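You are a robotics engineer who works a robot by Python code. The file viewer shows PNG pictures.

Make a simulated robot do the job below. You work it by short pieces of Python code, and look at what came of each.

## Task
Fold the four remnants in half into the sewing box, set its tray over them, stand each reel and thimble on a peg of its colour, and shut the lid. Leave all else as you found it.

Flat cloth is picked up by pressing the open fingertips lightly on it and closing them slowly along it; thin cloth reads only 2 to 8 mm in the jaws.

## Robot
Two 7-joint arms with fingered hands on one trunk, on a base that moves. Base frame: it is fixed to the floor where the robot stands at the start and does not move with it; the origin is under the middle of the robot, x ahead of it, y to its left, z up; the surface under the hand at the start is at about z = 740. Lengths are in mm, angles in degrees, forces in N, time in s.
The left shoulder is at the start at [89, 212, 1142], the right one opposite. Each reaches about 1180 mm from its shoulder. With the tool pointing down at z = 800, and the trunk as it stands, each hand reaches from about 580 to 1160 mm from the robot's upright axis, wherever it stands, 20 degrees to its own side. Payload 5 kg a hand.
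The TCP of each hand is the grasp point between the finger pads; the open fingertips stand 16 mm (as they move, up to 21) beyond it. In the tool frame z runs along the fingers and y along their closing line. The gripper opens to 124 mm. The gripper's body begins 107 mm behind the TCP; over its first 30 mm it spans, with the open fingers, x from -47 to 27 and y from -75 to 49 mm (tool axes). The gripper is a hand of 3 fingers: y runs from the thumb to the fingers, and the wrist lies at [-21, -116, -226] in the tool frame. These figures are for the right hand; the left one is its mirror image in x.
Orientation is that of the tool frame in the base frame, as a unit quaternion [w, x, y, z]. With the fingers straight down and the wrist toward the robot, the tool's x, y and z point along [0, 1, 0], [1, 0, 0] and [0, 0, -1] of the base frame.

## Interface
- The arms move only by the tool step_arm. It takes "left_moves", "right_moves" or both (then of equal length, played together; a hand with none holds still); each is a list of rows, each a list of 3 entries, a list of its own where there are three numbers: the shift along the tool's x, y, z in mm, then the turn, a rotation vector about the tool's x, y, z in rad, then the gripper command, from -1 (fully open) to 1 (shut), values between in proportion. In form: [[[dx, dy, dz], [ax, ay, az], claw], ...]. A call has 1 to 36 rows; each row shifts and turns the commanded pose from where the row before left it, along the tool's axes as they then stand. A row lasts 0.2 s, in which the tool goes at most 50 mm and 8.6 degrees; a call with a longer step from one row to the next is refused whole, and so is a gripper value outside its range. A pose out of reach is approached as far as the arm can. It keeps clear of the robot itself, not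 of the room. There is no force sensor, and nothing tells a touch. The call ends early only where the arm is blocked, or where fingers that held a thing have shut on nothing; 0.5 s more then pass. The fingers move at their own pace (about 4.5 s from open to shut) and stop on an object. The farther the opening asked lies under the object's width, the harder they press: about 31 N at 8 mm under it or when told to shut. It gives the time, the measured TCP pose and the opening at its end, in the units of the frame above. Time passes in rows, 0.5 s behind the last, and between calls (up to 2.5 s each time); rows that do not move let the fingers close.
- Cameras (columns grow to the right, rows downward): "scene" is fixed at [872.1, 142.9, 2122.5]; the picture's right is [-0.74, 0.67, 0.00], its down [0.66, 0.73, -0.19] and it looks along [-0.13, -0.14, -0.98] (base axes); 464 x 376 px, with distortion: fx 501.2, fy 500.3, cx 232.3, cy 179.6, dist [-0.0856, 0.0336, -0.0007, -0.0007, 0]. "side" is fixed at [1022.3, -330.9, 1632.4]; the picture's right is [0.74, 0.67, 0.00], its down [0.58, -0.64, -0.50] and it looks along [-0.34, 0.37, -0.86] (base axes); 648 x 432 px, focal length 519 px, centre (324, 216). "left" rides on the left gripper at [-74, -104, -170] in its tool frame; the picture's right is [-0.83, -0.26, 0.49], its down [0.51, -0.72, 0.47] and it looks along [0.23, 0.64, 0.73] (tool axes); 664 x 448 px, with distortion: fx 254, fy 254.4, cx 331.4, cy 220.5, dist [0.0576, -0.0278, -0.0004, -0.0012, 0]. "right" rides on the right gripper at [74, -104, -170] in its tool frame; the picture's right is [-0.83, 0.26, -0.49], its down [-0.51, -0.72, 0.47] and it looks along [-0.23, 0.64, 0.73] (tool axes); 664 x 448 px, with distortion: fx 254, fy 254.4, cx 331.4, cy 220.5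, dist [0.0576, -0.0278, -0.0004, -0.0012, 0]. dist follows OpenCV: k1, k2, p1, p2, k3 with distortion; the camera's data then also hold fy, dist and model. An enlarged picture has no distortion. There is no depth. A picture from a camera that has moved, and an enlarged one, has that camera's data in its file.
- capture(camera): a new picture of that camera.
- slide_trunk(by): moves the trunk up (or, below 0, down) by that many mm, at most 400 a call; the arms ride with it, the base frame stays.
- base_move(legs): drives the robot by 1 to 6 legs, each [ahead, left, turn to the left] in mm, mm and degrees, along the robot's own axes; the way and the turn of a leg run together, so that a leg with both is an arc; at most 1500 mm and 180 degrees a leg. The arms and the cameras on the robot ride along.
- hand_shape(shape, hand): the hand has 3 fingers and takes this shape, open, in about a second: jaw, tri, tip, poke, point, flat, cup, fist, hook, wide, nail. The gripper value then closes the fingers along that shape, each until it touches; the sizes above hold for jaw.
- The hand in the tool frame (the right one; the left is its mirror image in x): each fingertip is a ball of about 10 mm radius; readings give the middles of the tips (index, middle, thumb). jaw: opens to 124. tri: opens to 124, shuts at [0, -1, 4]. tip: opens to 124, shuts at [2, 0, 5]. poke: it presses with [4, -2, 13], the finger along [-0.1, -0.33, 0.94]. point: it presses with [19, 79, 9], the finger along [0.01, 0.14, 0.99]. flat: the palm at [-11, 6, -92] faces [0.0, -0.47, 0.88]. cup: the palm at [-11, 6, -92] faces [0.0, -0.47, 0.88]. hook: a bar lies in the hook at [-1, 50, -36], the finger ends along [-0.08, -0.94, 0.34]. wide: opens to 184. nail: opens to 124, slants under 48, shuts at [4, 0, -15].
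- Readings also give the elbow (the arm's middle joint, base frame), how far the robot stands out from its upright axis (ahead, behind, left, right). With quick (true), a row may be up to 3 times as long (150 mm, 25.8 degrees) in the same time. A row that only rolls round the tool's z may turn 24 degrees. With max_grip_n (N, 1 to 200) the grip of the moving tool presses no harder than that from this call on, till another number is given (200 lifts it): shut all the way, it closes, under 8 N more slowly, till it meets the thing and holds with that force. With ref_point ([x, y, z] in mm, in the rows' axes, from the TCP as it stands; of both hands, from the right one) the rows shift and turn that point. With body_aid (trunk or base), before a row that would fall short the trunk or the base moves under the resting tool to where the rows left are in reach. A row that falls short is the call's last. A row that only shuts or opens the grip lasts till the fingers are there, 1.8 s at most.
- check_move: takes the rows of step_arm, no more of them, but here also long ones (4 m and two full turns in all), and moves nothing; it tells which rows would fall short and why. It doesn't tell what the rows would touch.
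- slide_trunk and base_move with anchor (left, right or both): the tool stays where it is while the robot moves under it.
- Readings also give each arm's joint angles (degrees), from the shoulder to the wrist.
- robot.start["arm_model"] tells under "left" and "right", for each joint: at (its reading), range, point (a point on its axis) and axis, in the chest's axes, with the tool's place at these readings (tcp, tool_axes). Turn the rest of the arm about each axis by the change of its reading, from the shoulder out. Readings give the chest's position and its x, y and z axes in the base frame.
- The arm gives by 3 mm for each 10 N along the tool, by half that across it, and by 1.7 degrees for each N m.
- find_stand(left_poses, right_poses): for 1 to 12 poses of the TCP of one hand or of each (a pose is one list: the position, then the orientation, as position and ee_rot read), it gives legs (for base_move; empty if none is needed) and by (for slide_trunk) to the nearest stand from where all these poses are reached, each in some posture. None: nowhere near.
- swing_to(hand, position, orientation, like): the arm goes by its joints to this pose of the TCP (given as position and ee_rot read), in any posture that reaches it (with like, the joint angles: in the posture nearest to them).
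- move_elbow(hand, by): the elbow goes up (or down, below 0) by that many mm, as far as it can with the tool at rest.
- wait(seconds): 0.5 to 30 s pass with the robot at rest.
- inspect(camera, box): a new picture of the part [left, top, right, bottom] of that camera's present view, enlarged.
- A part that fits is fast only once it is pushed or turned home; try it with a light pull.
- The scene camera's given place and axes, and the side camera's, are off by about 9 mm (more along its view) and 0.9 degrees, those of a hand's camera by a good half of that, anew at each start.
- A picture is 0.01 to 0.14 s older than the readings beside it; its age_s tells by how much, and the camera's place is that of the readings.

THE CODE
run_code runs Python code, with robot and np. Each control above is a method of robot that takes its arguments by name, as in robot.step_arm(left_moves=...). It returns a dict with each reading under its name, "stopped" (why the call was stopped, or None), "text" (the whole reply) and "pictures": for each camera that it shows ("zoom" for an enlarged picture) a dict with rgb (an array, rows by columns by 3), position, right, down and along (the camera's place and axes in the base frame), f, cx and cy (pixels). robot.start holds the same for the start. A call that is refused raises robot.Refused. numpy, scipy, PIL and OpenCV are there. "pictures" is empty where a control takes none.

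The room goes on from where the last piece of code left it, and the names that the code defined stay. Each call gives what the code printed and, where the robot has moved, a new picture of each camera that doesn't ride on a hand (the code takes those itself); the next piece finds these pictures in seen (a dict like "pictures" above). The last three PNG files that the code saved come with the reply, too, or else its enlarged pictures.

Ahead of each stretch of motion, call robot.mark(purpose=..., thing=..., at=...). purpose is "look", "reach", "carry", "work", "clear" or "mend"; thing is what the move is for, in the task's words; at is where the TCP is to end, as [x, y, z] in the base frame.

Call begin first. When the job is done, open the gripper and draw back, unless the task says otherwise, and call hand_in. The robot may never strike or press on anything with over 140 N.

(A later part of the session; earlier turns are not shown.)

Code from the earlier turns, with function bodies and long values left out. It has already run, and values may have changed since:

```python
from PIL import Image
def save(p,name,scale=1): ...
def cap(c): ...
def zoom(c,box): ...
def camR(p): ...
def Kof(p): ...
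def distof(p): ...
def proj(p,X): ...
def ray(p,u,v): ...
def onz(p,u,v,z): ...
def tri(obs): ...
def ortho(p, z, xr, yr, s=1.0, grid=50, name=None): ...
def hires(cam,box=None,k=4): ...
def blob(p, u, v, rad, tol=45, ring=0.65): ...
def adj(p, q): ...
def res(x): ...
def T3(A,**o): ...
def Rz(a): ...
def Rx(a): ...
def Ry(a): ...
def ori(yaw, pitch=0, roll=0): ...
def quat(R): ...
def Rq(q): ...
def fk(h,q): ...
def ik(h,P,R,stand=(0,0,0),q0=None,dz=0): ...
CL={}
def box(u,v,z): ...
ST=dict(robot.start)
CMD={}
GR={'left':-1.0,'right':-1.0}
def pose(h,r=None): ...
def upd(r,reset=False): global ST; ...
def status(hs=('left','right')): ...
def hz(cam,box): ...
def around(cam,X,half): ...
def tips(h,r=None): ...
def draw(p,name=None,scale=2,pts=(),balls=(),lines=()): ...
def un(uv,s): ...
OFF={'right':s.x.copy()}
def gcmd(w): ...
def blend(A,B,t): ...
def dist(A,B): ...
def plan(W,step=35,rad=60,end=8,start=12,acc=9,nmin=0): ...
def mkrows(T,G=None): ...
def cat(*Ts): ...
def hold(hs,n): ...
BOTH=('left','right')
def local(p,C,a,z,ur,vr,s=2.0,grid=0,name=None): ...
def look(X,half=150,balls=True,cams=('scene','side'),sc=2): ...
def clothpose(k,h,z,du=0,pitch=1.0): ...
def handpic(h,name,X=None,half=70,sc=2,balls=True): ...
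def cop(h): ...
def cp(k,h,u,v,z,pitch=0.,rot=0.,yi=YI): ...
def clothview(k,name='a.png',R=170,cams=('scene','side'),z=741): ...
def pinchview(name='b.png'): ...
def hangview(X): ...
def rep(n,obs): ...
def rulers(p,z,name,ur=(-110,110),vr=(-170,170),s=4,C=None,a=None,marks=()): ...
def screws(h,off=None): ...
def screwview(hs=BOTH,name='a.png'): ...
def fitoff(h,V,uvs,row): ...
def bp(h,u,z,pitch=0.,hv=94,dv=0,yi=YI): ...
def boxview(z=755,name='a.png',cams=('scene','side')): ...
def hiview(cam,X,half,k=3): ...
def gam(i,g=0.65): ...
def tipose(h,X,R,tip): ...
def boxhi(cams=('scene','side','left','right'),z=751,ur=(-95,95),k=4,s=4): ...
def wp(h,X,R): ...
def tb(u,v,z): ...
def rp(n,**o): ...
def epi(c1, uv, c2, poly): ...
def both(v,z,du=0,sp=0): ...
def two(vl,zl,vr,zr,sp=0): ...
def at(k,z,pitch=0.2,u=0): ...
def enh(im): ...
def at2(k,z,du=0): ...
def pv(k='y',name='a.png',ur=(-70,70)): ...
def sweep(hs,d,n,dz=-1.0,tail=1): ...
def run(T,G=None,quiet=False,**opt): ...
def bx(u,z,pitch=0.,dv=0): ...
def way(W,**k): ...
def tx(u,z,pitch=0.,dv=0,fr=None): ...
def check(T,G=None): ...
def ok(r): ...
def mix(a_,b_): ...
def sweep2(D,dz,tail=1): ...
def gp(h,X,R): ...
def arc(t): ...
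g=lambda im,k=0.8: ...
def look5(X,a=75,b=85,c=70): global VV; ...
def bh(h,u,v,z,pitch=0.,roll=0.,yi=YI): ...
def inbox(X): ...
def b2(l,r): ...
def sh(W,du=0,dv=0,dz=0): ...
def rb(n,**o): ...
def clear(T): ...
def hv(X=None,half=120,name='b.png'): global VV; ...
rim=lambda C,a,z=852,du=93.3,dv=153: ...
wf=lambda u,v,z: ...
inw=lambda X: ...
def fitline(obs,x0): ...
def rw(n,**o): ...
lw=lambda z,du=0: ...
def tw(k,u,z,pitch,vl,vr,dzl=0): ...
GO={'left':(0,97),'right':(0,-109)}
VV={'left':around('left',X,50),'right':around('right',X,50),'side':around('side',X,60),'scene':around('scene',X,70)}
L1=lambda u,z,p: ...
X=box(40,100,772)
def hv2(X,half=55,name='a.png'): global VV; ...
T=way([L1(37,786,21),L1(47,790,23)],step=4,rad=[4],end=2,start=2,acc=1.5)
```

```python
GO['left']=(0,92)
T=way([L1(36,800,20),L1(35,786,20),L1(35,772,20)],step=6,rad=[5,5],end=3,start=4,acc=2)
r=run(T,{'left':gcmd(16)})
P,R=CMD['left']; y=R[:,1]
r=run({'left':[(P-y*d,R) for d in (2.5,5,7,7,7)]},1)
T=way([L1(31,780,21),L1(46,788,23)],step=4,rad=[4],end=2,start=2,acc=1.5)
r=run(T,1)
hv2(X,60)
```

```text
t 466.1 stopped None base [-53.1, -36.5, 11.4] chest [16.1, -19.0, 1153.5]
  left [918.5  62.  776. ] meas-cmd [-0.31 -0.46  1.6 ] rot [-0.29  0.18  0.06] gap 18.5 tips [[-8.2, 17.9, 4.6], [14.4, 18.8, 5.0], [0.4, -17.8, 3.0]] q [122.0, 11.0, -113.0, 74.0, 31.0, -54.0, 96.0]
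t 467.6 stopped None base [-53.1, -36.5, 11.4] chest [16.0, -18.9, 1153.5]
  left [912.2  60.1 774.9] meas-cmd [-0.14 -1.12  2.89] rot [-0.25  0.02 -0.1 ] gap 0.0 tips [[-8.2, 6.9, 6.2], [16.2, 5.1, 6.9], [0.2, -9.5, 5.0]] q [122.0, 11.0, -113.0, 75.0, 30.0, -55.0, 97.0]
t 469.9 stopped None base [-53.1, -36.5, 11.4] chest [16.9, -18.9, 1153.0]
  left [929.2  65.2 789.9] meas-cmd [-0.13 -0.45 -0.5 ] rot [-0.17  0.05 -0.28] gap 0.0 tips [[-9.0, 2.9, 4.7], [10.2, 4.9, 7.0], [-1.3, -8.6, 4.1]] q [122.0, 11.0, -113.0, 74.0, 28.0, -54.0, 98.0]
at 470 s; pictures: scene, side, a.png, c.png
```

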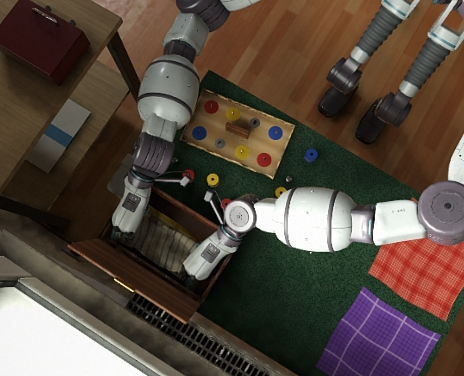

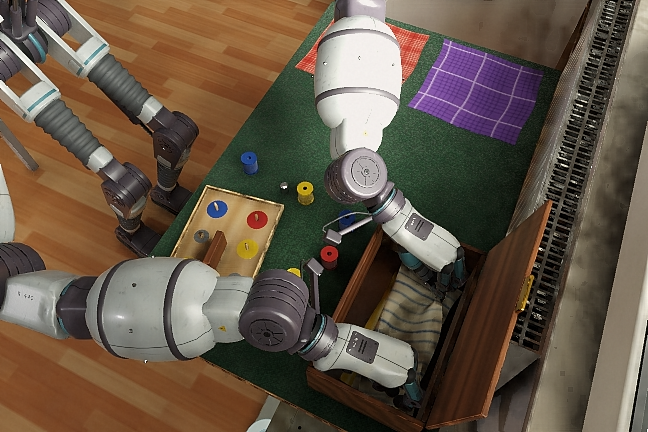

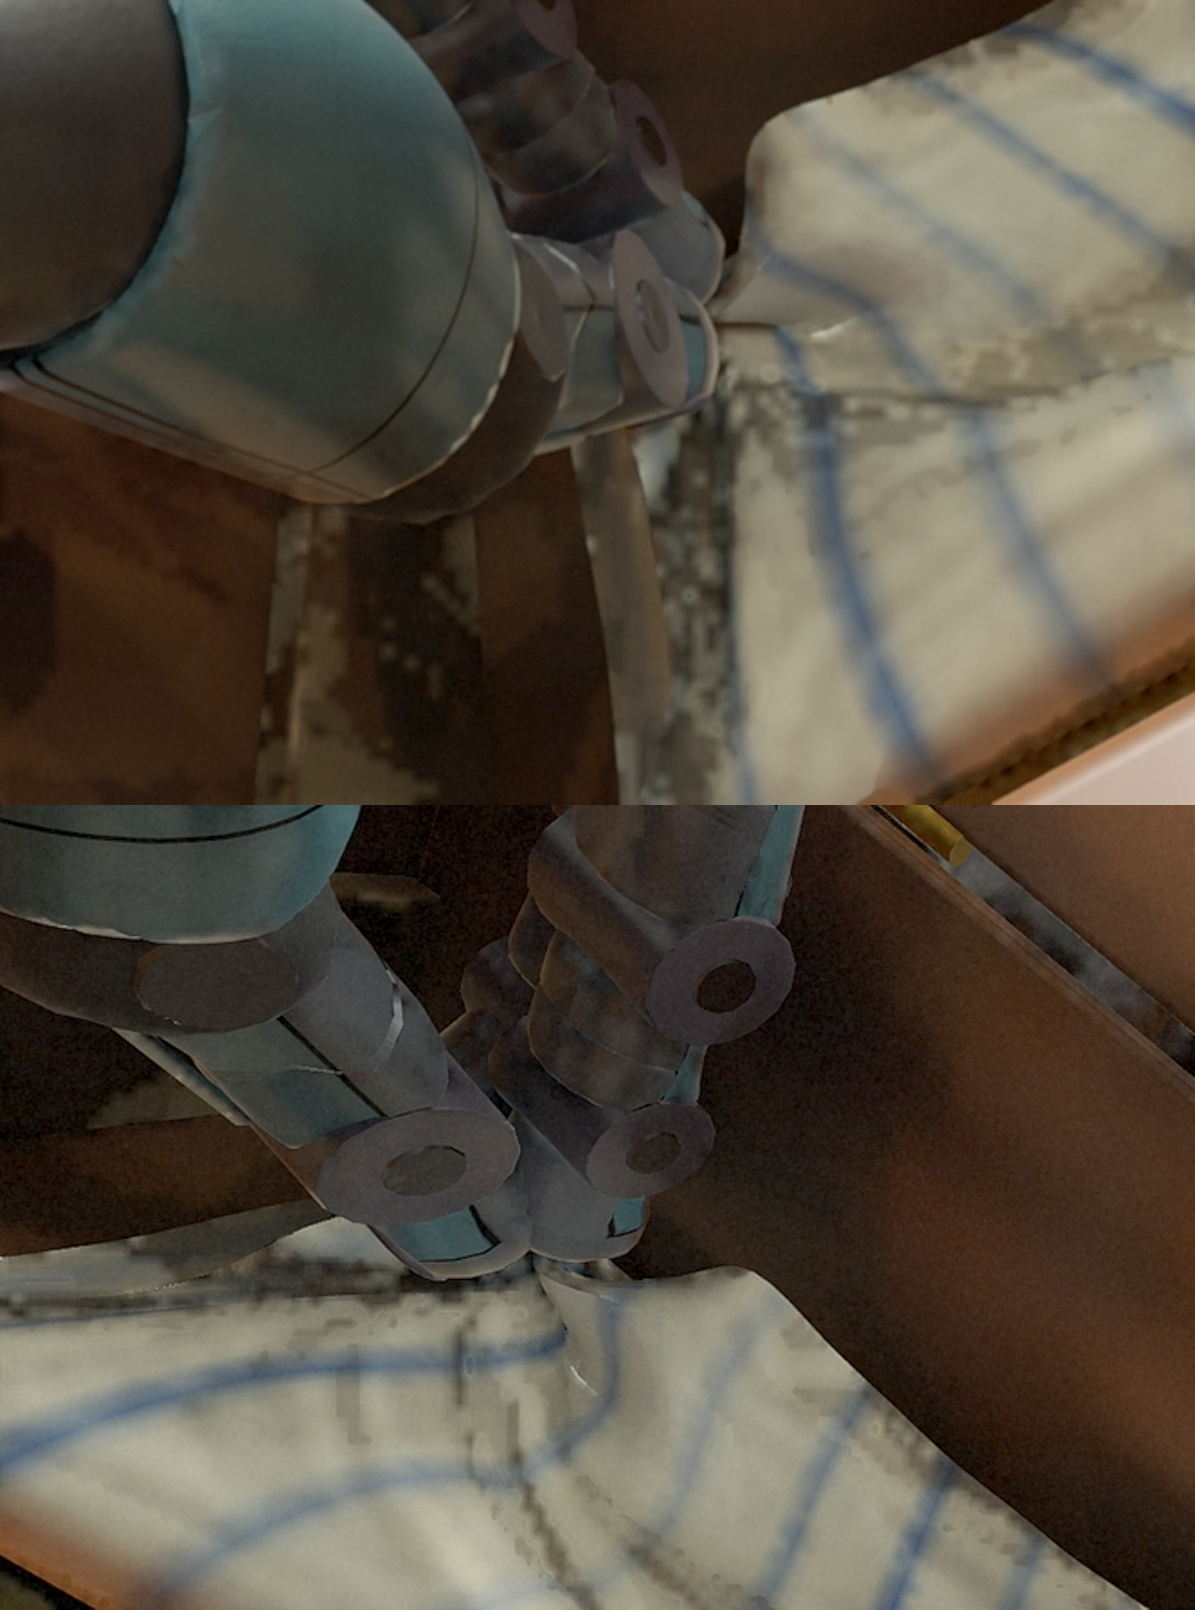

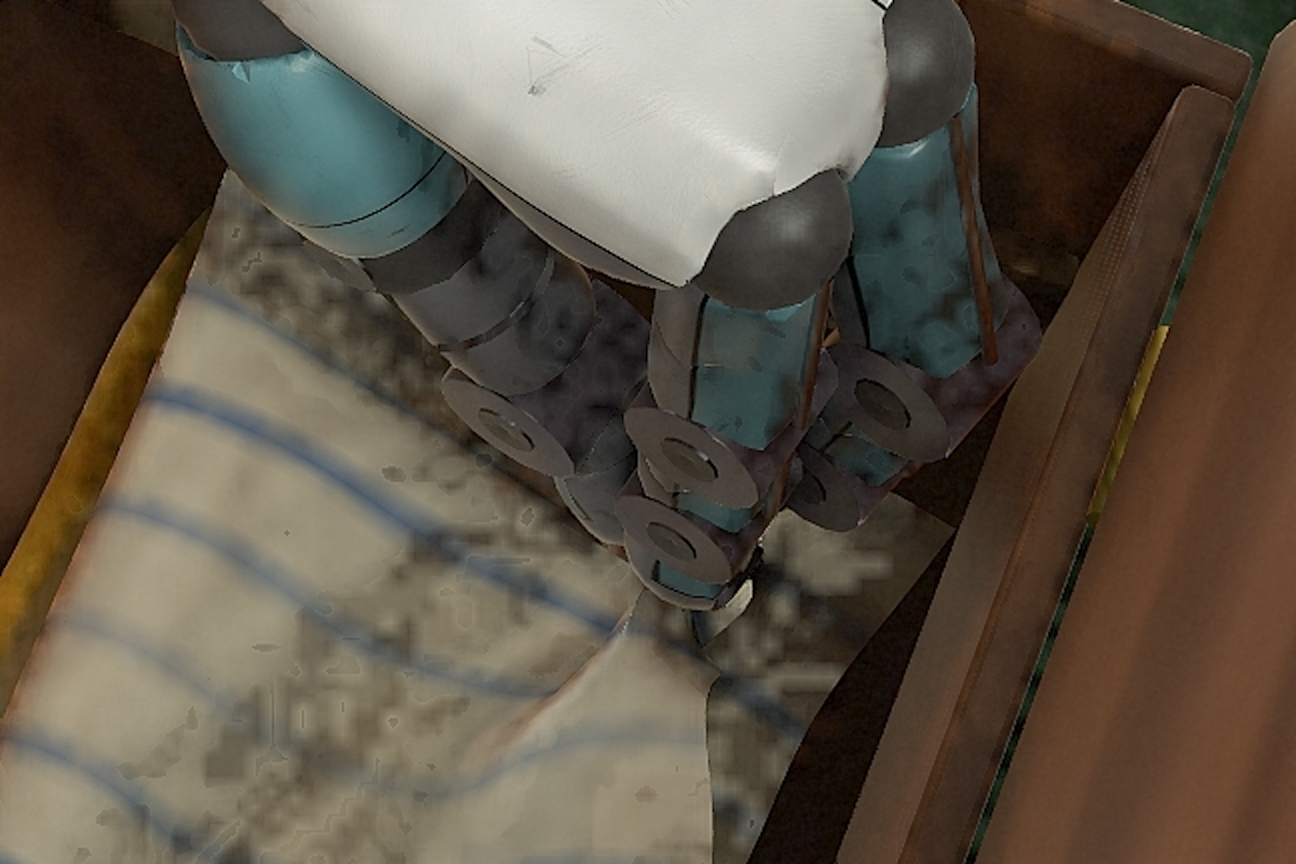

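```python
robot.mark(purpose='clear',thing='white remnant',at=list(box(20,92,830)))
r=run({'left':[L1(43,788,23)['left'],L1(39,788,23)['left'],L1(37,789,23)['left'],L1(37,789,23)['left'],L1(37,791,23)['left']]},{'left':gcmd(16)})
T=way([L1(35,806,22),L1(25,835,18)],step=12,rad=[8],end=8,start=4,acc=4)
r=run(T,{'left':gcmd(16)})
hv2(X,70); _=boxview(z=762,name='b.png')
```

```text
t 471.7 stopped None base [-53.1, -36.5, 11.4] chest [16.6, -19.0, 1153.0]
  left [921.   62.4 793.5] meas-cmd [ 0.28 -0.64  0.1 ] rot [-0.2   0.04 -0.13] gap 15.6 tips [[-8.2, 16.1, 4.9], [15.3, 18.3, 4.8], [1.3, -19.0, 3.1]] q [123.0, 11.0, -113.0, 76.0, 27.0, -56.0, 98.0]
t 473.4 stopped None base [-53.1, -36.5, 11.4] chest [16.6, -18.9, 1153.6]
  left [910.   58.9 837.2] meas-cmd [ 0.77 -0.66 -0.2 ] rot [-0.29 -0.08 -0.14] gap 15.6 tips [[-8.2, 16.1, 4.9], [15.3, 18.3, 4.8], [1.3, -19.0, 3.1]] q [127.0, 12.0, -111.0, 78.0, 38.0, -57.0, 92.0]
at 473 s; pictures: scene, side, a.png, c.png, b.png
```

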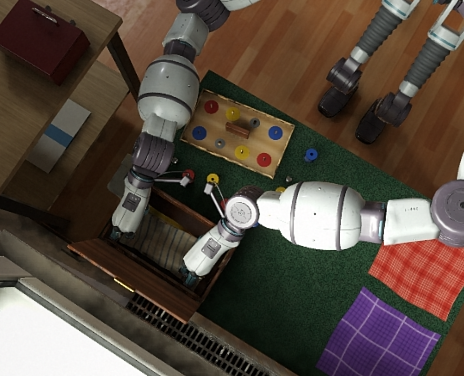

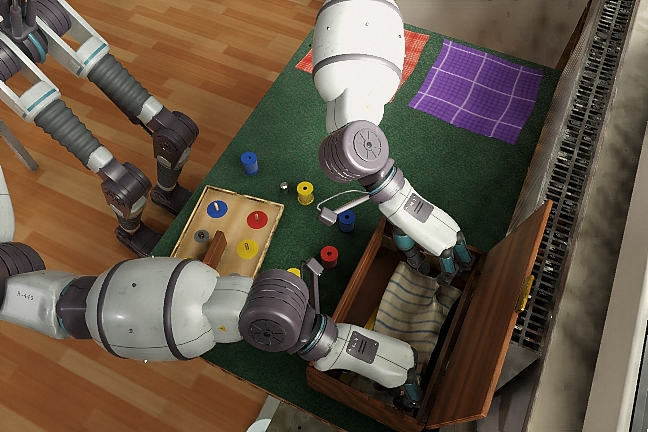

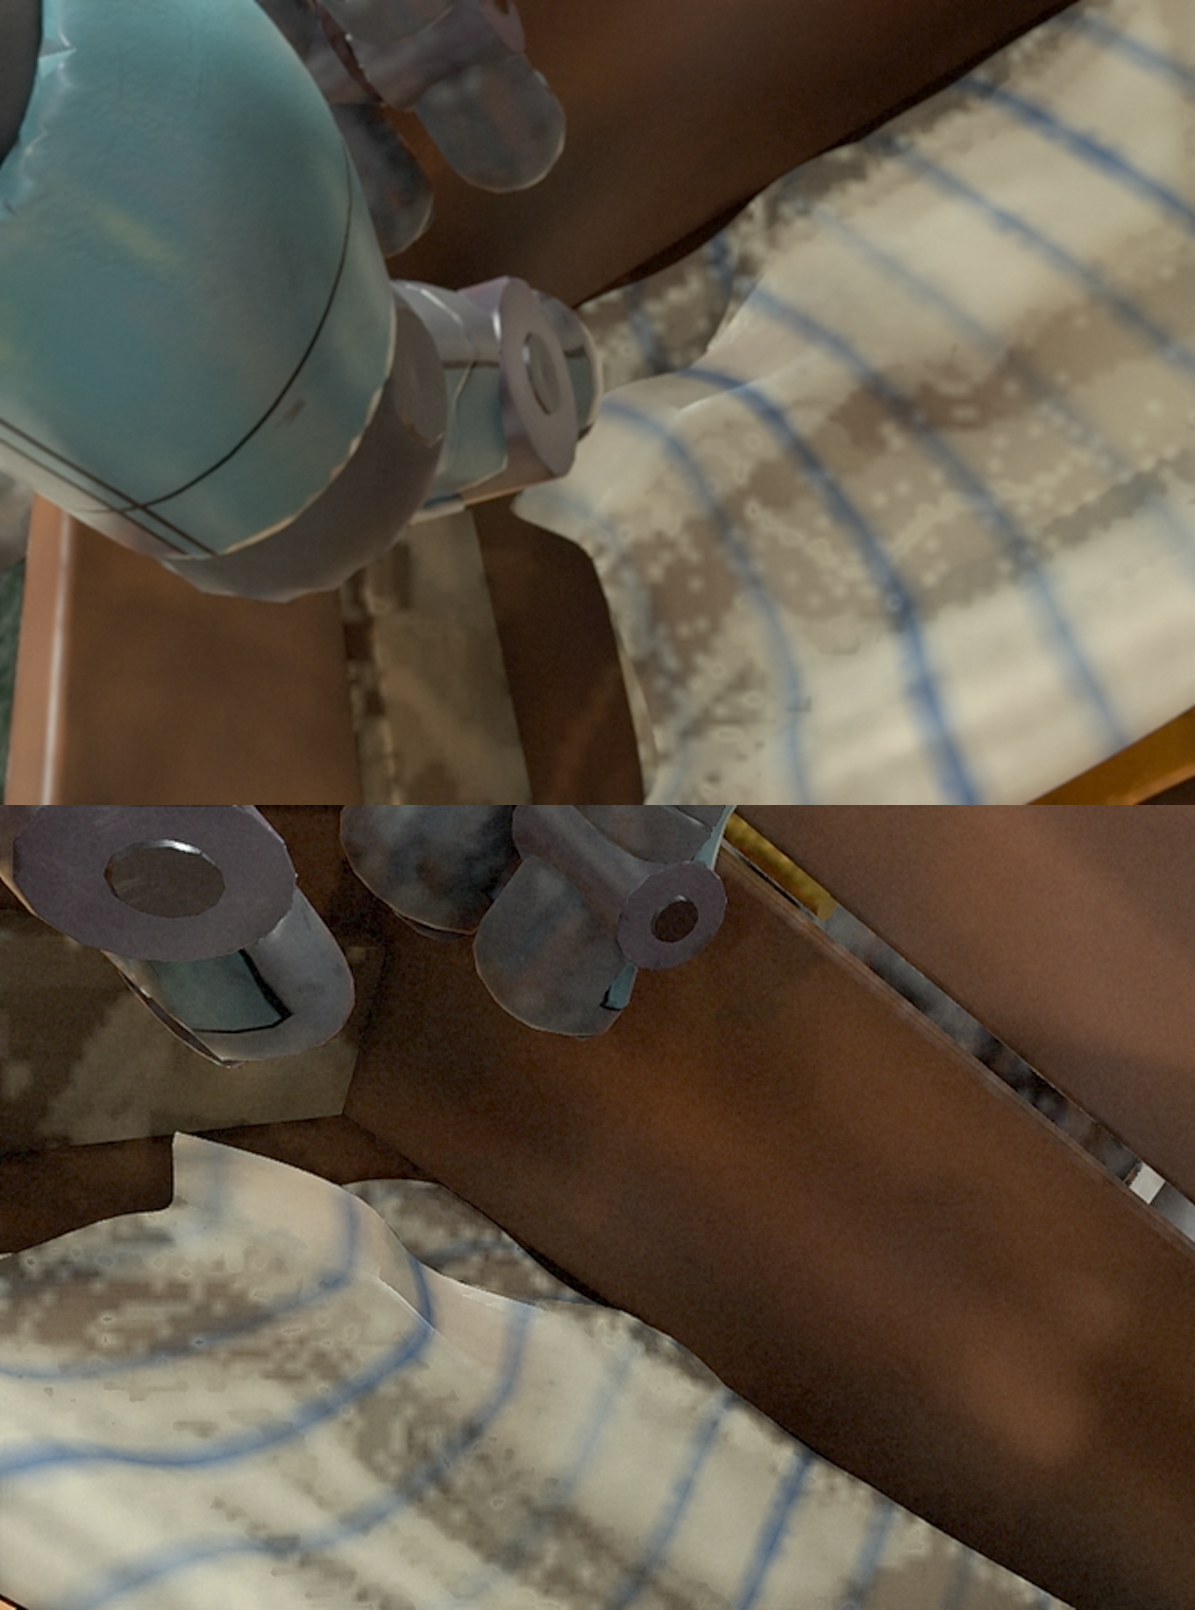

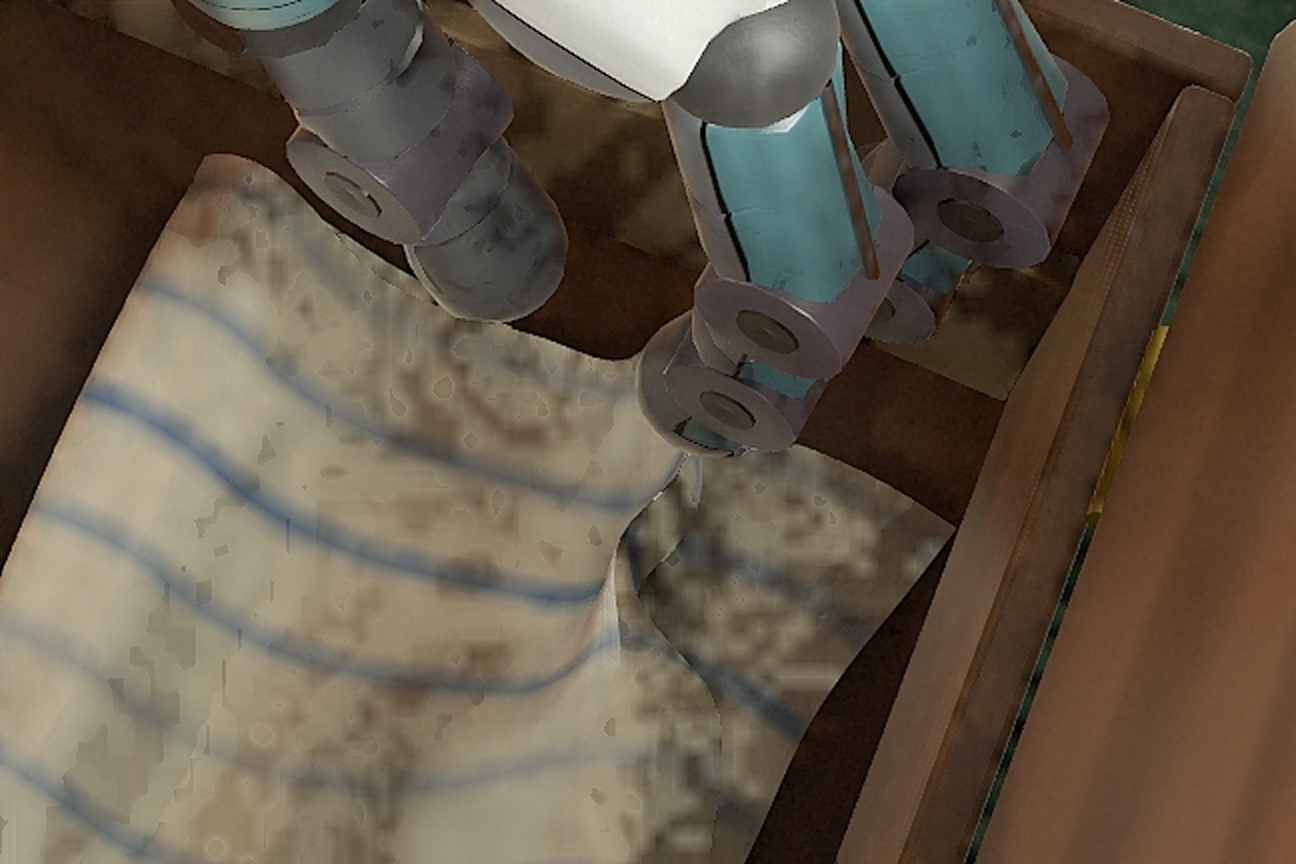

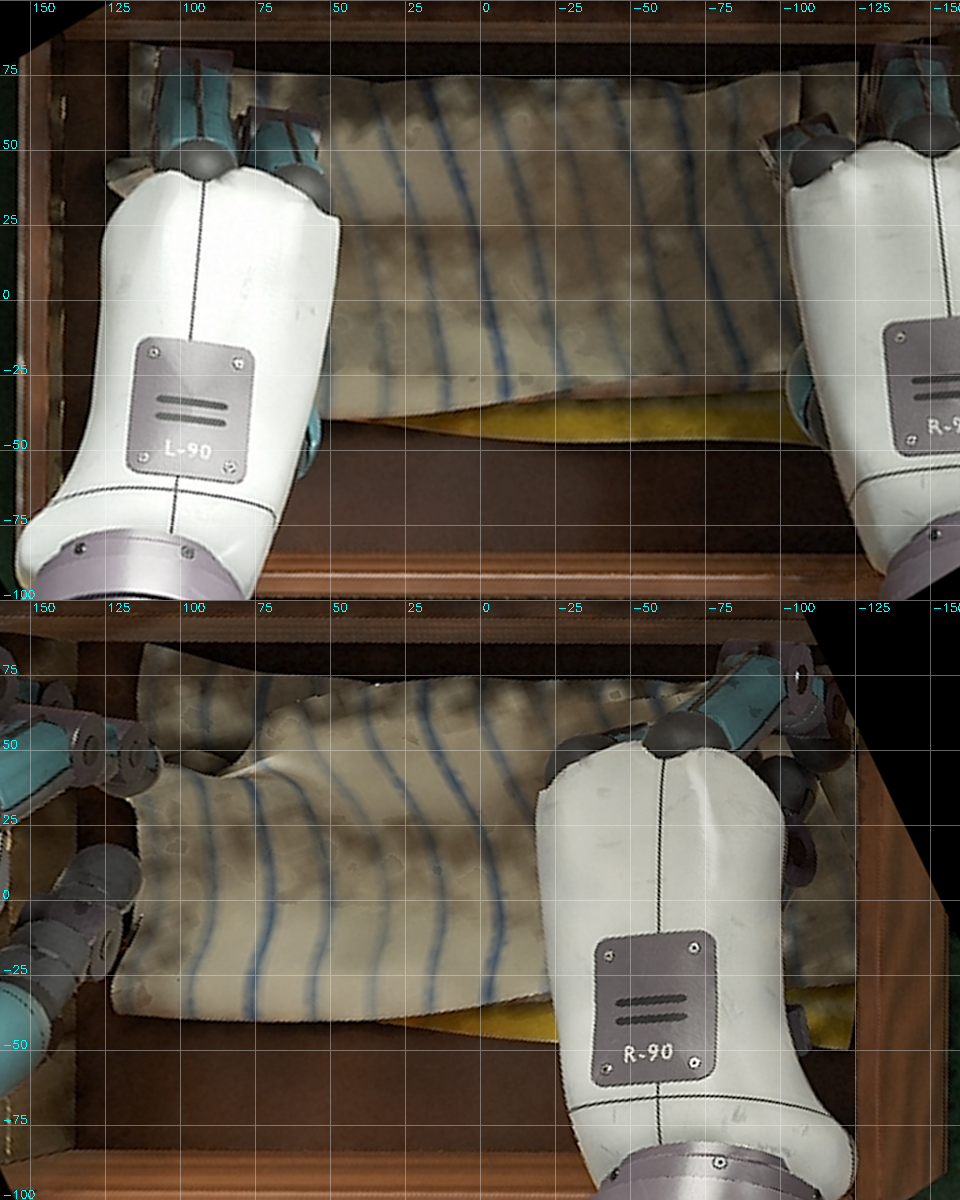

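```python
_=clothview('p','a.png')
HV={'left':95,'right':-95}; UU={'left':97,'right':97}
up=b2((5,905,10),(10,905,12))
W=[{'left':bh('left',15,92,880,14),'right':bh('right',28,-107,850,19,-5)},sh(up,-5,40,10),sh(up,-20,330,15),at2('p',90,-22),at2('p',22,-6)]
T=way(W,step=38,rad=[20,50,100,40],end=6,start=8,acc=5); clear({h:T[h][:6] for h in T})
print([np.round(inbox(p[0]+OFF['right'])).tolist() for p in T['right']])
r=check(T)
```

```text
left front [63, 72, 85, 99, 99, 99] back [39, 42, 77, 99, 99, 99]
right front [46, 57, 65, 85, 99, 99] back [18, 24, 31, 40, 99, 99]
[[40.0, -109.0, 817.0], [37.0, -108.0, 826.0], [32.0, -107.0, 839.0], [25.0, -102.0, 858.0], [18.0, -90.0, 879.0], [10.0, -72.0, 901.0], [4.0, -41.0, 914.0], [2.0, -4.0, 916.0], [-0.0, 33.0, 917.0], [-2.0, 70.0, 917.0], [-4.0, 107.0, 918.0], [-6.0, 144.0, 918.0], [-6.0, 180.0, 917.0], [-5.0, 217.0, 914.0], [-3.0, 254.0, 910.0], [1.0, 290.0, 903.0], [6.0, 326.0, 895.0], [11.0, 361.0, 887.0], [16.0, 397.0, 879.0], [21.0, 430.0, 871.0], [26.0, 460.0, 864.0], [30.0, 486.0, 857.0], [34.0, 508.0, 848.0], [39.0, 522.0, 833.0], [43.0, 526.0, 817.0], [47.0, 527.0, 803.0], [49.0, 527.0, 792.0], [51.0, 527.0, 784.0], [52.0, 527.0, 780.0]]
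29 rows: every row is in reach
at 473 s; pictures: scene, side, a.png
```

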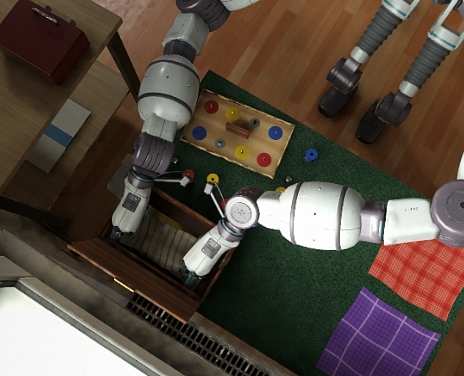

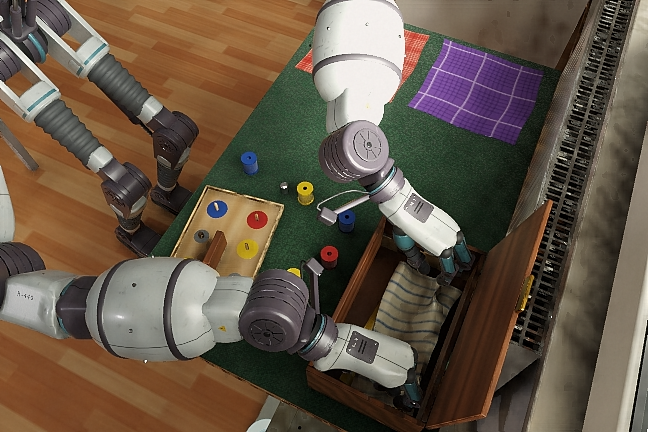

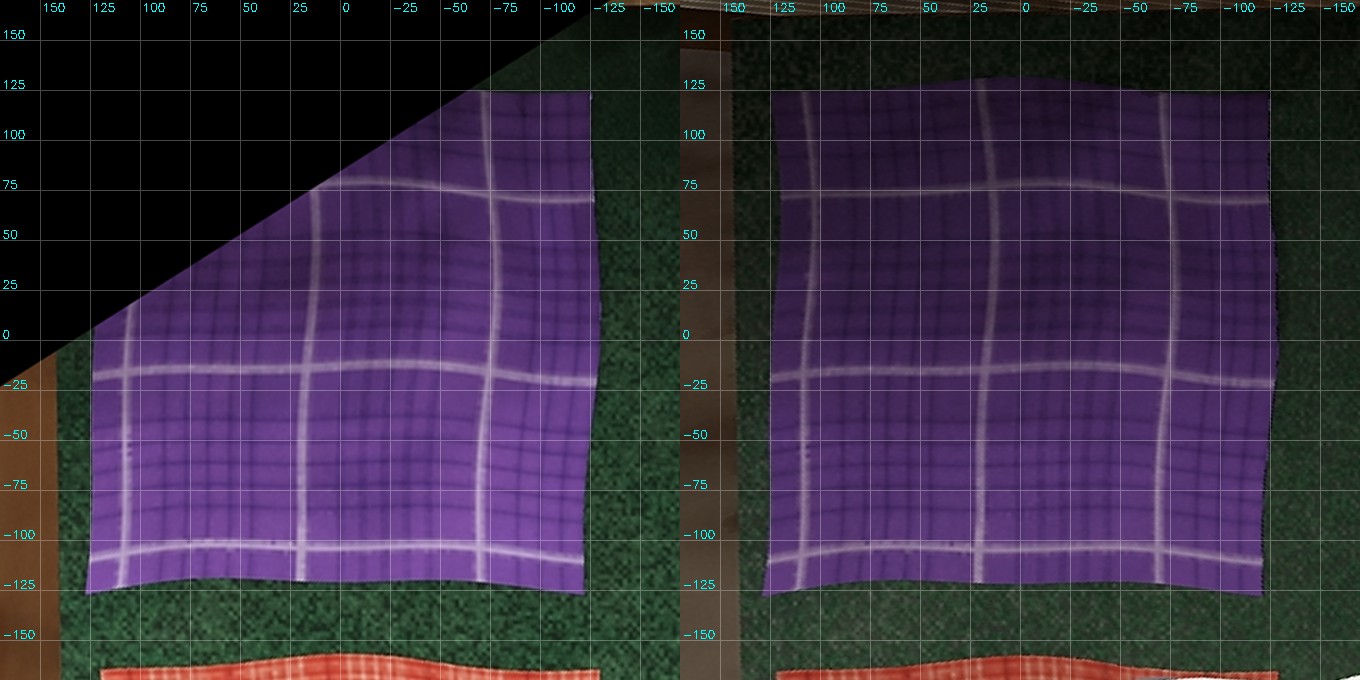

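```python
HV={'left':98,'right':-97}; UU={'left':99.5,'right':99.5}
W=[{'left':bh('left',15,92,880,14),'right':bh('right',28,-107,850,19,-5)},sh(up,-5,40,10),sh(up,-20,330,15),at2('p',90,-22),at2('p',10,-1)]
T1=way(W,step=38,rad=[20,50,100,40],end=7,start=8,acc=5)
n=len(T1['left'])
dn=[at2('p',z) for z in (5,1.5,-1,-2.4)]
T={h:T1[h]+[d[h] for d in dn] for h in BOTH}
G={h:[GR[h]]*7+[gcmd(41)]*(n-7+4) for h in BOTH}
robot.mark(purpose='reach',thing='purple remnant',at=list(T['right'][-1][0]))
r=run(T,G)
_=pv('p',ur=(55,150))
```

```text
['right hand out of reach, approached as far as the arm can: row 27 (row 27: joint 2 at its end (1 is at the shoulder); short by 12.0 mm and 0.0 degrees)']
t 479.3 stopped None base [-53.1, -36.5, 11.4] chest [16.6, -18.7, 1153.3]
  left [760.3 669.6 780.9] meas-cmd [0. 0. 0.] rot [0. 0. 0.] gap 40.3 tips [[-8.2, 30.2, 4.9], [14.6, 31.1, 4.7], [-0.5, -31.1, 3.5]] q [125.0, 54.0, -112.0, 64.0, 94.0, -35.0, 11.0]
  right [809.9 489.5 794.4] meas-cmd [0. 0. 0.] rot [0. 0. 0.] gap 41.9 tips [[8.9, 30.3, 5.2], [-14.9, 29.8, 4.6], [-0.9, -31.5, 3.7]] q [114.0, -24.0, -90.0, 21.0, 59.0, -54.0, 43.0]
left [[124.6, 85.9, 32.8], [127.9, 108.5, 32.9], [64.4, 100.0, 34.1]]
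right [[121.1, -84.6, 46.6], [123.2, -108.3, 47.2], [60.8, -101.0, 48.4]]
at 479 s; pictures: scene, side, a.png
```

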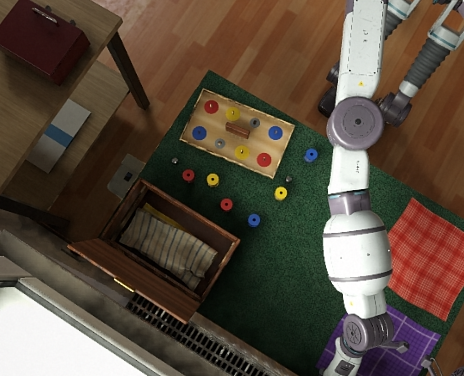

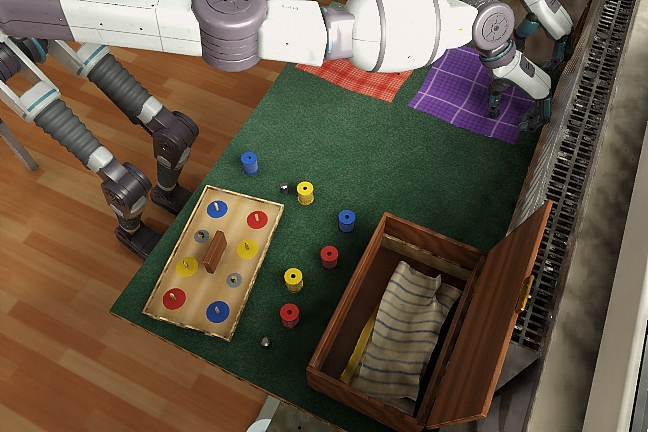

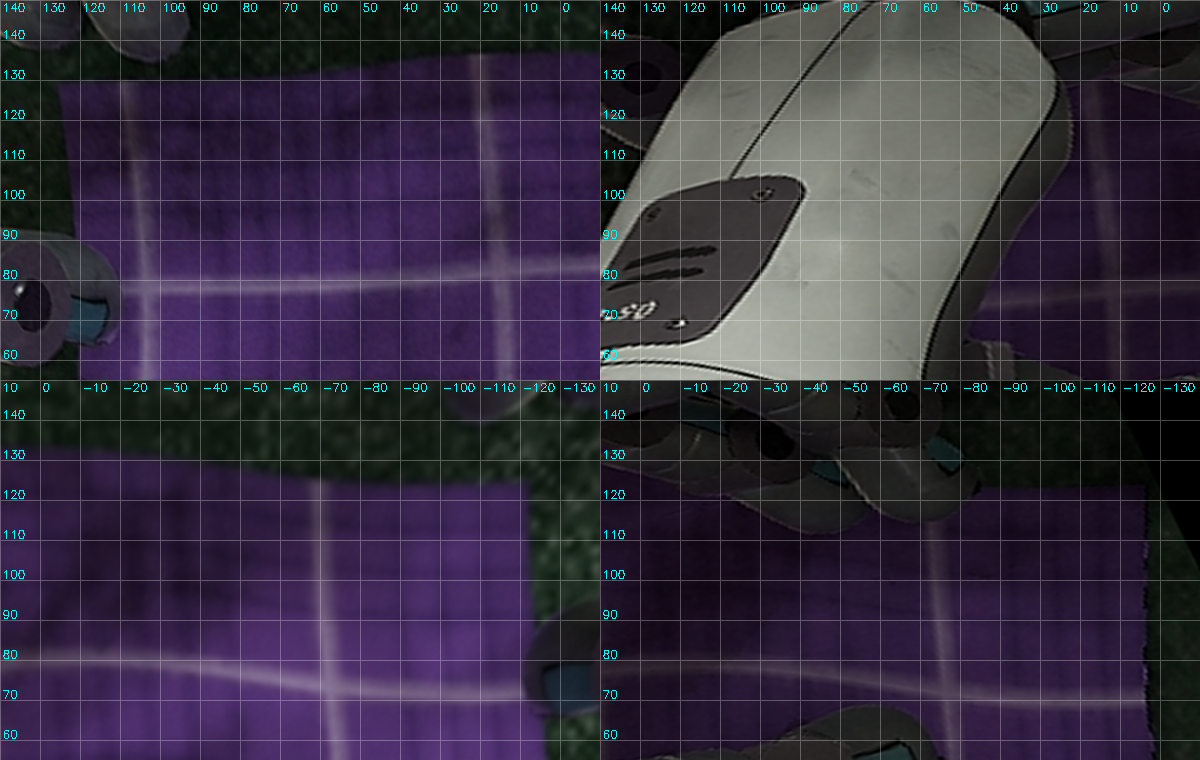

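```python
print({k:v for k,v in ST.items() if 'out' in k or 'base' in k or 'stand' in k}); print(list(ST.keys()))
print([ (j['range']) for j in robot.start['arm_model']['right']['joints']] if 'joints' in robot.start['arm_model']['right'] else robot.start['arm_model']['right'])
ps={h:[list(map(float,np.r_[P,quat(R)])) for P,R in [at2('p',-3)[h],at2('p',-3,-20)[h],b2((47,1000,14),(47,1000,14))[h],b2((35,785,20),(35,785,22))[h],at2('r',-3)[h]]] for h in BOTH}
print(robot.find_stand(left_poses=ps['left'],right_poses=ps['right'])['text'])
```

```text
{'stands out': [1030.0, 290.0, 670.0, 300.0], "left joints allow a turn about the tool's z of": [50.0, -90.0], "right joints allow a turn about the tool's z of": [0.0, -30.0], 'left hand out of reach, approached as far as the arm can': 'row 9 (row 9: joint 4 at its end (1 is at the shoulder); short by 11.0 mm and 0.0 degrees)', 'right hand out of reach, approached as far as the arm can': 'row 27 (row 27: joint 2 at its end (1 is at the shoulder); short by 12.0 mm and 0.0 degrees)'}
['stopped', 'text', 'clock', 'left_position', 'left_ee_rot', 'left_finger_gap', 'left_shape', 'left_fingertips', 'left_joint angles', 'left_elbow', 'right_position', 'right_ee_rot', 'right_finger_gap', 'right_shape', 'right_fingertips', 'right_joint angles', 'right_elbow', 'trunk travel left (down, up)', 'robot x, y, heading', 'stands out', 'chest position', 'chest axes', 'pictures', 'arm_model', "left joints allow a turn about the tool's z of", "right joints allow a turn about the tool's z of", 'stopped in row 1 (left hand)', 'stopped in row 6 (right hand)', 'left hand out of reach, approached as far as the arm can', 'stopped in row 3 (right hand)', 'right hand out of reach, approached as far as the arm can']
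{'at': [80.4, 57.85, -34.14, 132.99, 52.56, -96.39, 53.09], 'range': [[-66.0, 170.0], [-23.0, 147.0], [-147.0, 147.0], [2.0, 144.0], [-164.0, 164.0], [-115.0, 115.0], [-172.0, 172.0]], 'point': [[20.0, -128.0, 0.0], [20.0, -211.7, 0.0], [95.3, -333.3, -12.7], [292.8, -606.1, -16.0], [333.6, -508.5, 84.4], [359.4, -269.6, 264.4], [411.3, -269.2, 246.2]], 'axis': [[0.0, -1.0, 0.0], [-0.1668, 0.0, -0.986], [0.5246, -0.8467, -0.0888], [-0.5973, -0.4404, 0.6703], [0.086, 0.7958, 0.5995], [0.27, -0.5978, 0.7548], [0.9435, 0.0077, -0.3313]], 'slides': [False, False, False, False, False, False, False], 'tcp': [580.5, -246.5, 140.8], 'tool_axes': [[-0.0084, 1.0, -0.0007], [0.8324, 0.0074, 0.5541], [0.5541, 0.0041, -0.8324]]}
legs: [[150.0, 150.0, 0.0]]
by: 0.0
at 479 s; pictures: scene, side
```

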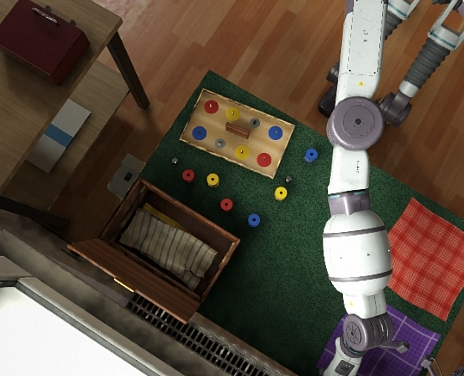

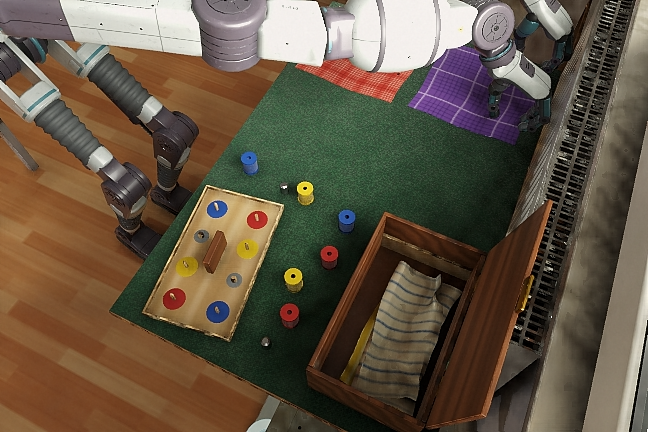

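```python
def legstand(a,l,t):
    x,y,hd=ST['robot x, y, heading']; p=np.array([x,y,0])+Rz(hd)@[a,l,0]; return (p[0],p[1],hd+t)
CLr=CL['r']
tests={'p':at2('p',-3),'phi':tw('p',-45,1030,12,98,-97),'r':at2('r',-3),'r2':tw('r',60,900,5,98,-97),'rhi':tw('r',150,1040,12,98,-97),'bhi':b2((30,1000,14),(30,1000,14)),'bmid':b2((-55,865,0),(-55,865,0)),'blo':b2((35,785,22),(35,785,22))}
for leg in [(0,0,0),(0,60,0),(20,60,0),(0,0,5),(0,50,4),(0,100,0),(30,100,0)]:
    s=legstand(*leg); o=[]
    for k,w in tests.items():
        for h in BOTH:
            q,e,m,_=ik(h,*w[h],stand=s,q0=ST[h+'_joint angles']); o.append(f"{k}{h[0]}:{e:.0f}/{m:.0f}" + (f"[{q[1]:.0f},{q[3]:.0f}]" if k=='p' and h=='right' else ''))
    print(leg,' '.join(o))
```

```text
(0, 0, 0) pl:0/52 pr:12/0[-23,22] phil:0/44 phir:0/18 rl:0/32 rr:0/18 r2l:0/21 r2r:0/22 rhil:0/31 rhir:0/20 bhil:0/38 bhir:0/53 bmidl:0/39 bmidr:0/55 blol:0/36 blor:0/63
(0, 60, 0) pl:0/44 pr:0/9[-14,35] phil:0/39 phir:0/13 rl:0/27 rr:0/23 r2l:0/16 r2r:0/29 rhil:0/26 rhir:0/6 bhil:0/31 bhir:0/53 bmidl:0/32 bmidr:0/57 blol:0/27 blor:0/66
(20, 60, 0) pl:0/48 pr:0/13[-10,43] phil:0/36 phir:0/14 rl:0/24 rr:0/21 r2l:0/13 r2r:0/28 rhil:0/23 rhir:0/6 bhil:0/32 bhir:0/54 bmidl:0/33 bmidr:0/54 blol:0/29 blor:0/62
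(0, 0, 5) pl:0/54 pr:0/7[-16,27] phil:0/45 phir:0/13 rl:0/33 rr:0/20 r2l:0/22 r2r:0/27 rhil:0/33 rhir:0/6 bhil:0/31 bhir:0/54 bmidl:0/32 bmidr:0/52 blol:0/27 blor:0/60
(0, 50, 4) pl:0/48 pr:0/15[-8,40] phil:0/42 phir:0/15 rl:0/29 rr:0/25 r2l:0/18 r2r:0/30 rhil:0/28 rhir:0/4 bhil:0/26 bhir:0/53 bmidl:0/28 bmidr:0/55 blol:0/24 blor:0/63
(0, 100, 0) pl:0/44 pr:0/16[-7,44] phil:0/37 phir:0/14 rl:0/24 rr:0/27 r2l:0/13 r2r:0/30 rhil:0/23 rhir:0/4 bhil:0/26 bhir:0/53 bmidl:0/27 bmidr:0/57 blol:0/23 blor:0/66
(30, 100, 0) pl:0/53 pr:0/20[-3,53] phil:0/32 phir:0/12 rl:0/20 rr:0/26 r2l:0/9 r2r:0/27 rhil:0/19 rhir:0/25 bhil:0/28 bhir:0/55 bmidl:0/29 bmidr:0/54 blol:0/23 blor:0/62
at 479 s; pictures: none, as the robot has not moved
```

```python
robot.mark(purpose='reach',thing='purple remnant',at=list(at2('p',-2.4)['right'][0]))
r=robot.base_move(legs=[[5,70,0]],anchor='both'); upd(r,reset=True); status(); print(r['text'][:300])
T=way([at2('p',8),at2('p',-2.4)],step=9,rad=[6],end=2,start=4,acc=2.5)
print(ok(check(T)))
_=pv('p',ur=(55,150))
```

```text
t 481.4 stopped None base [-62.1, 37.6, 11.5] chest [7.1, 51.3, 1153.7]
  left [759.8 670.1 781.2] meas-cmd [0. 0. 0.] rot [0. 0. 0.] gap 40.3 tips [[-8.2, 30.2, 4.9], [14.6, 31.1, 4.7], [-0.5, -31.1, 3.5]] q [128.0, 52.0, -116.0, 72.0, 84.0, -35.0, 26.0]
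  right [809.1 489.9 794.9] meas-cmd [0. 0. 0.] rot [0. 0. 0.] gap 41.9 tips [[8.9, 30.3, 5.2], [-14.9, 29.8, 4.6], [-0.9, -31.5, 3.7]] q [115.0, -8.0, -92.0, 46.0, 56.0, -59.0, 53.0]
clock: 481.4
left_position: [759.8, 670.1, 781.2]
left_ee_rot: [0.002, 0.643, 0.766, 0.001]
left_finger_gap: 40.3
left_shape: jaw
left_fingertips: [[-8.2, 30.2, 4.9], [14.6, 31.1, 4.7], [-0.5, -31.1, 3.5]]
left_joint angles: [127.9, 52.2, -116.0, 71.6, 83.9, -34.7, 26.0]
left_elbow: [223.0, 677.0, 1
8 rows: every row is in reach

True
left [[124.2, 86.6, 33.2], [127.5, 109.1, 33.4], [64.1, 100.7, 34.3]]
right [[120.5, -84.0, 47.1], [122.5, -107.7, 47.7], [60.1, -100.4, 48.9]]
at 481 s; pictures: scene, side, a.png
```

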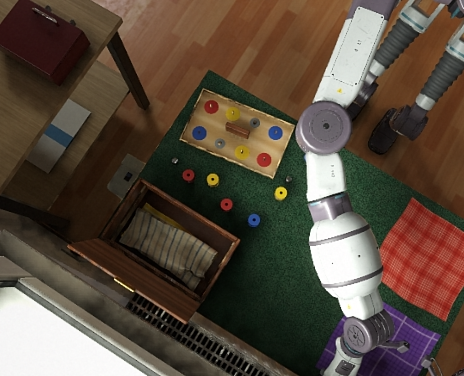

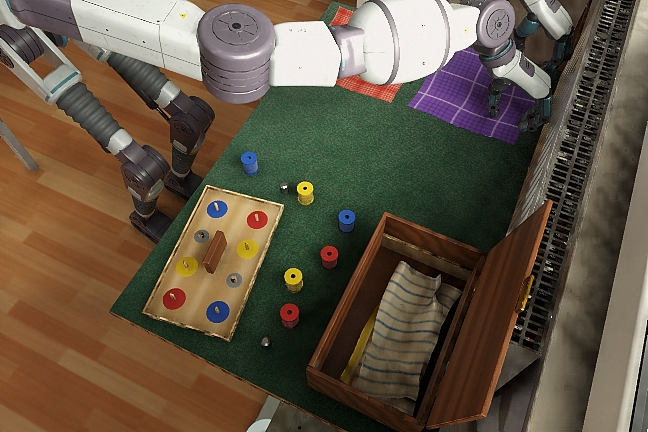

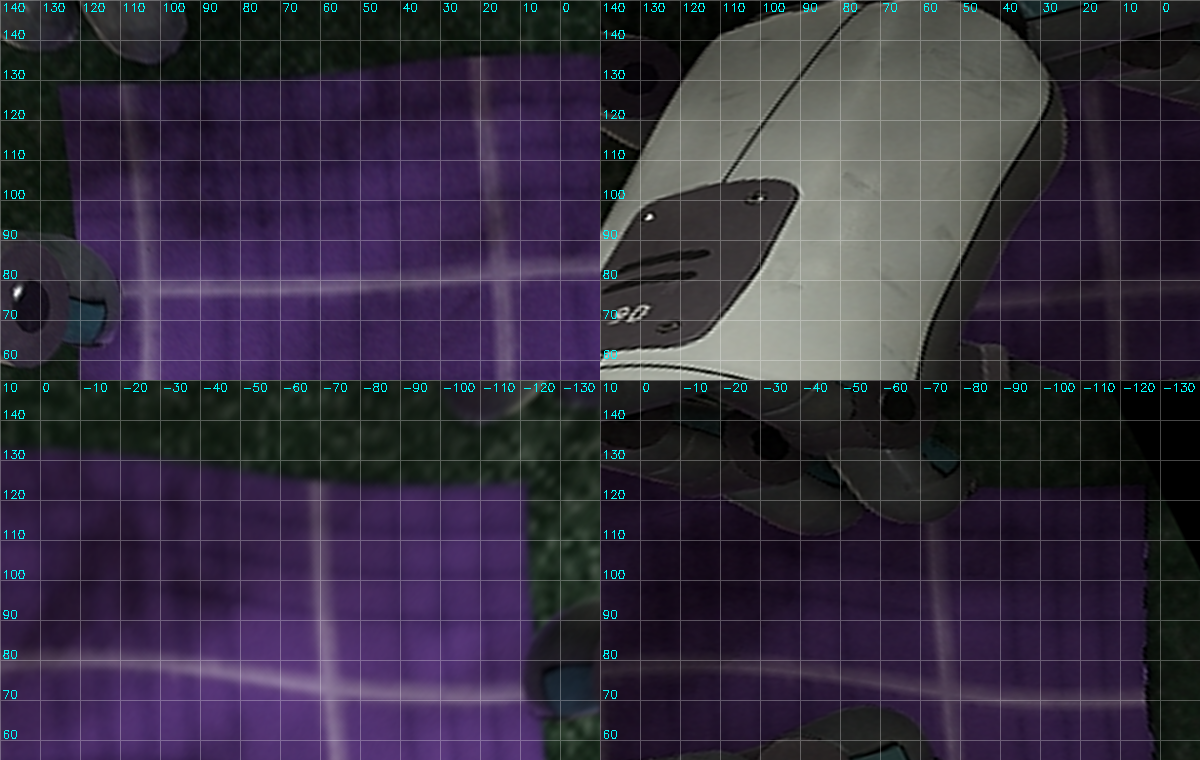

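```python
r=run(T,{h:gcmd(41) for h in BOTH})
def press(h): return ST[h+'_position'][2]-CMD[h][0][2]
dz={h:float(np.clip(press(h)-3.8,-2.5,2.5)) for h in BOTH}; print(dz)
robot.mark(purpose='work',thing='purple remnant',at=list(at2('p',-2.4,-19)['right'][0]))
T=sweep2({'left':19,'right':19},dz,tail=3)
r=run(T,1)
hv(CL['p'][0]+Rz(16)@[85,0,10],130)
```

```text
t 483.4 stopped None base [-62.1, 37.5, 11.5] chest [6.8, 50.9, 1153.8]
  left [764.3 670.9 758. ] meas-cmd [ 0.26 -0.52  1.7 ] rot [-0.17 -0.14 -0.18] gap 40.3 tips [[-8.2, 30.2, 4.9], [14.9, 30.5, 5.1], [-0.5, -31.1, 3.5]] q [125.0, 51.0, -115.0, 70.0, 84.0, -33.0, 26.0]
  right [818.3 491.2 760. ] meas-cmd [ 1.11 -0.08  3.1 ] rot [ 0.26 -0.38  0.17] gap 43.4 tips [[9.0, 29.3, 4.1], [-14.9, 29.8, 4.6], [0.0, -32.6, 3.3]] q [112.0, -10.0, -92.0, 41.0, 54.0, -56.0, 52.0]
{'left': -2.100000000000068, 'right': -0.6999999999999771}
t 485.8 stopped None base [-62.2, 37.5, 11.5] chest [5.5, 50.5, 1153.8]
  left [743.8 667.2 758.4] meas-cmd [-1.53 -0.92  4.2 ] rot [-0.18  0.02 -0.02] gap 2.9 tips [[-7.9, 18.8, 5.1], [14.2, 10.5, 4.9], [-0.8, -10.8, 3.8]] q [126.0, 54.0, -116.0, 74.0, 81.0, -34.0, 28.0]
  right [799.5 484.1 760.3] meas-cmd [-0.07 -0.06  4.1 ] rot [ 0.23 -0.22  0.17] gap 0.0 tips [[8.7, 9.8, 4.5], [-15.0, 5.9, 4.2], [0.7, -8.3, 3.8]] q [112.0, -7.0, -92.0, 48.0, 52.0, -58.0, 56.0]
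at 486 s; pictures: scene, side, b.png
```

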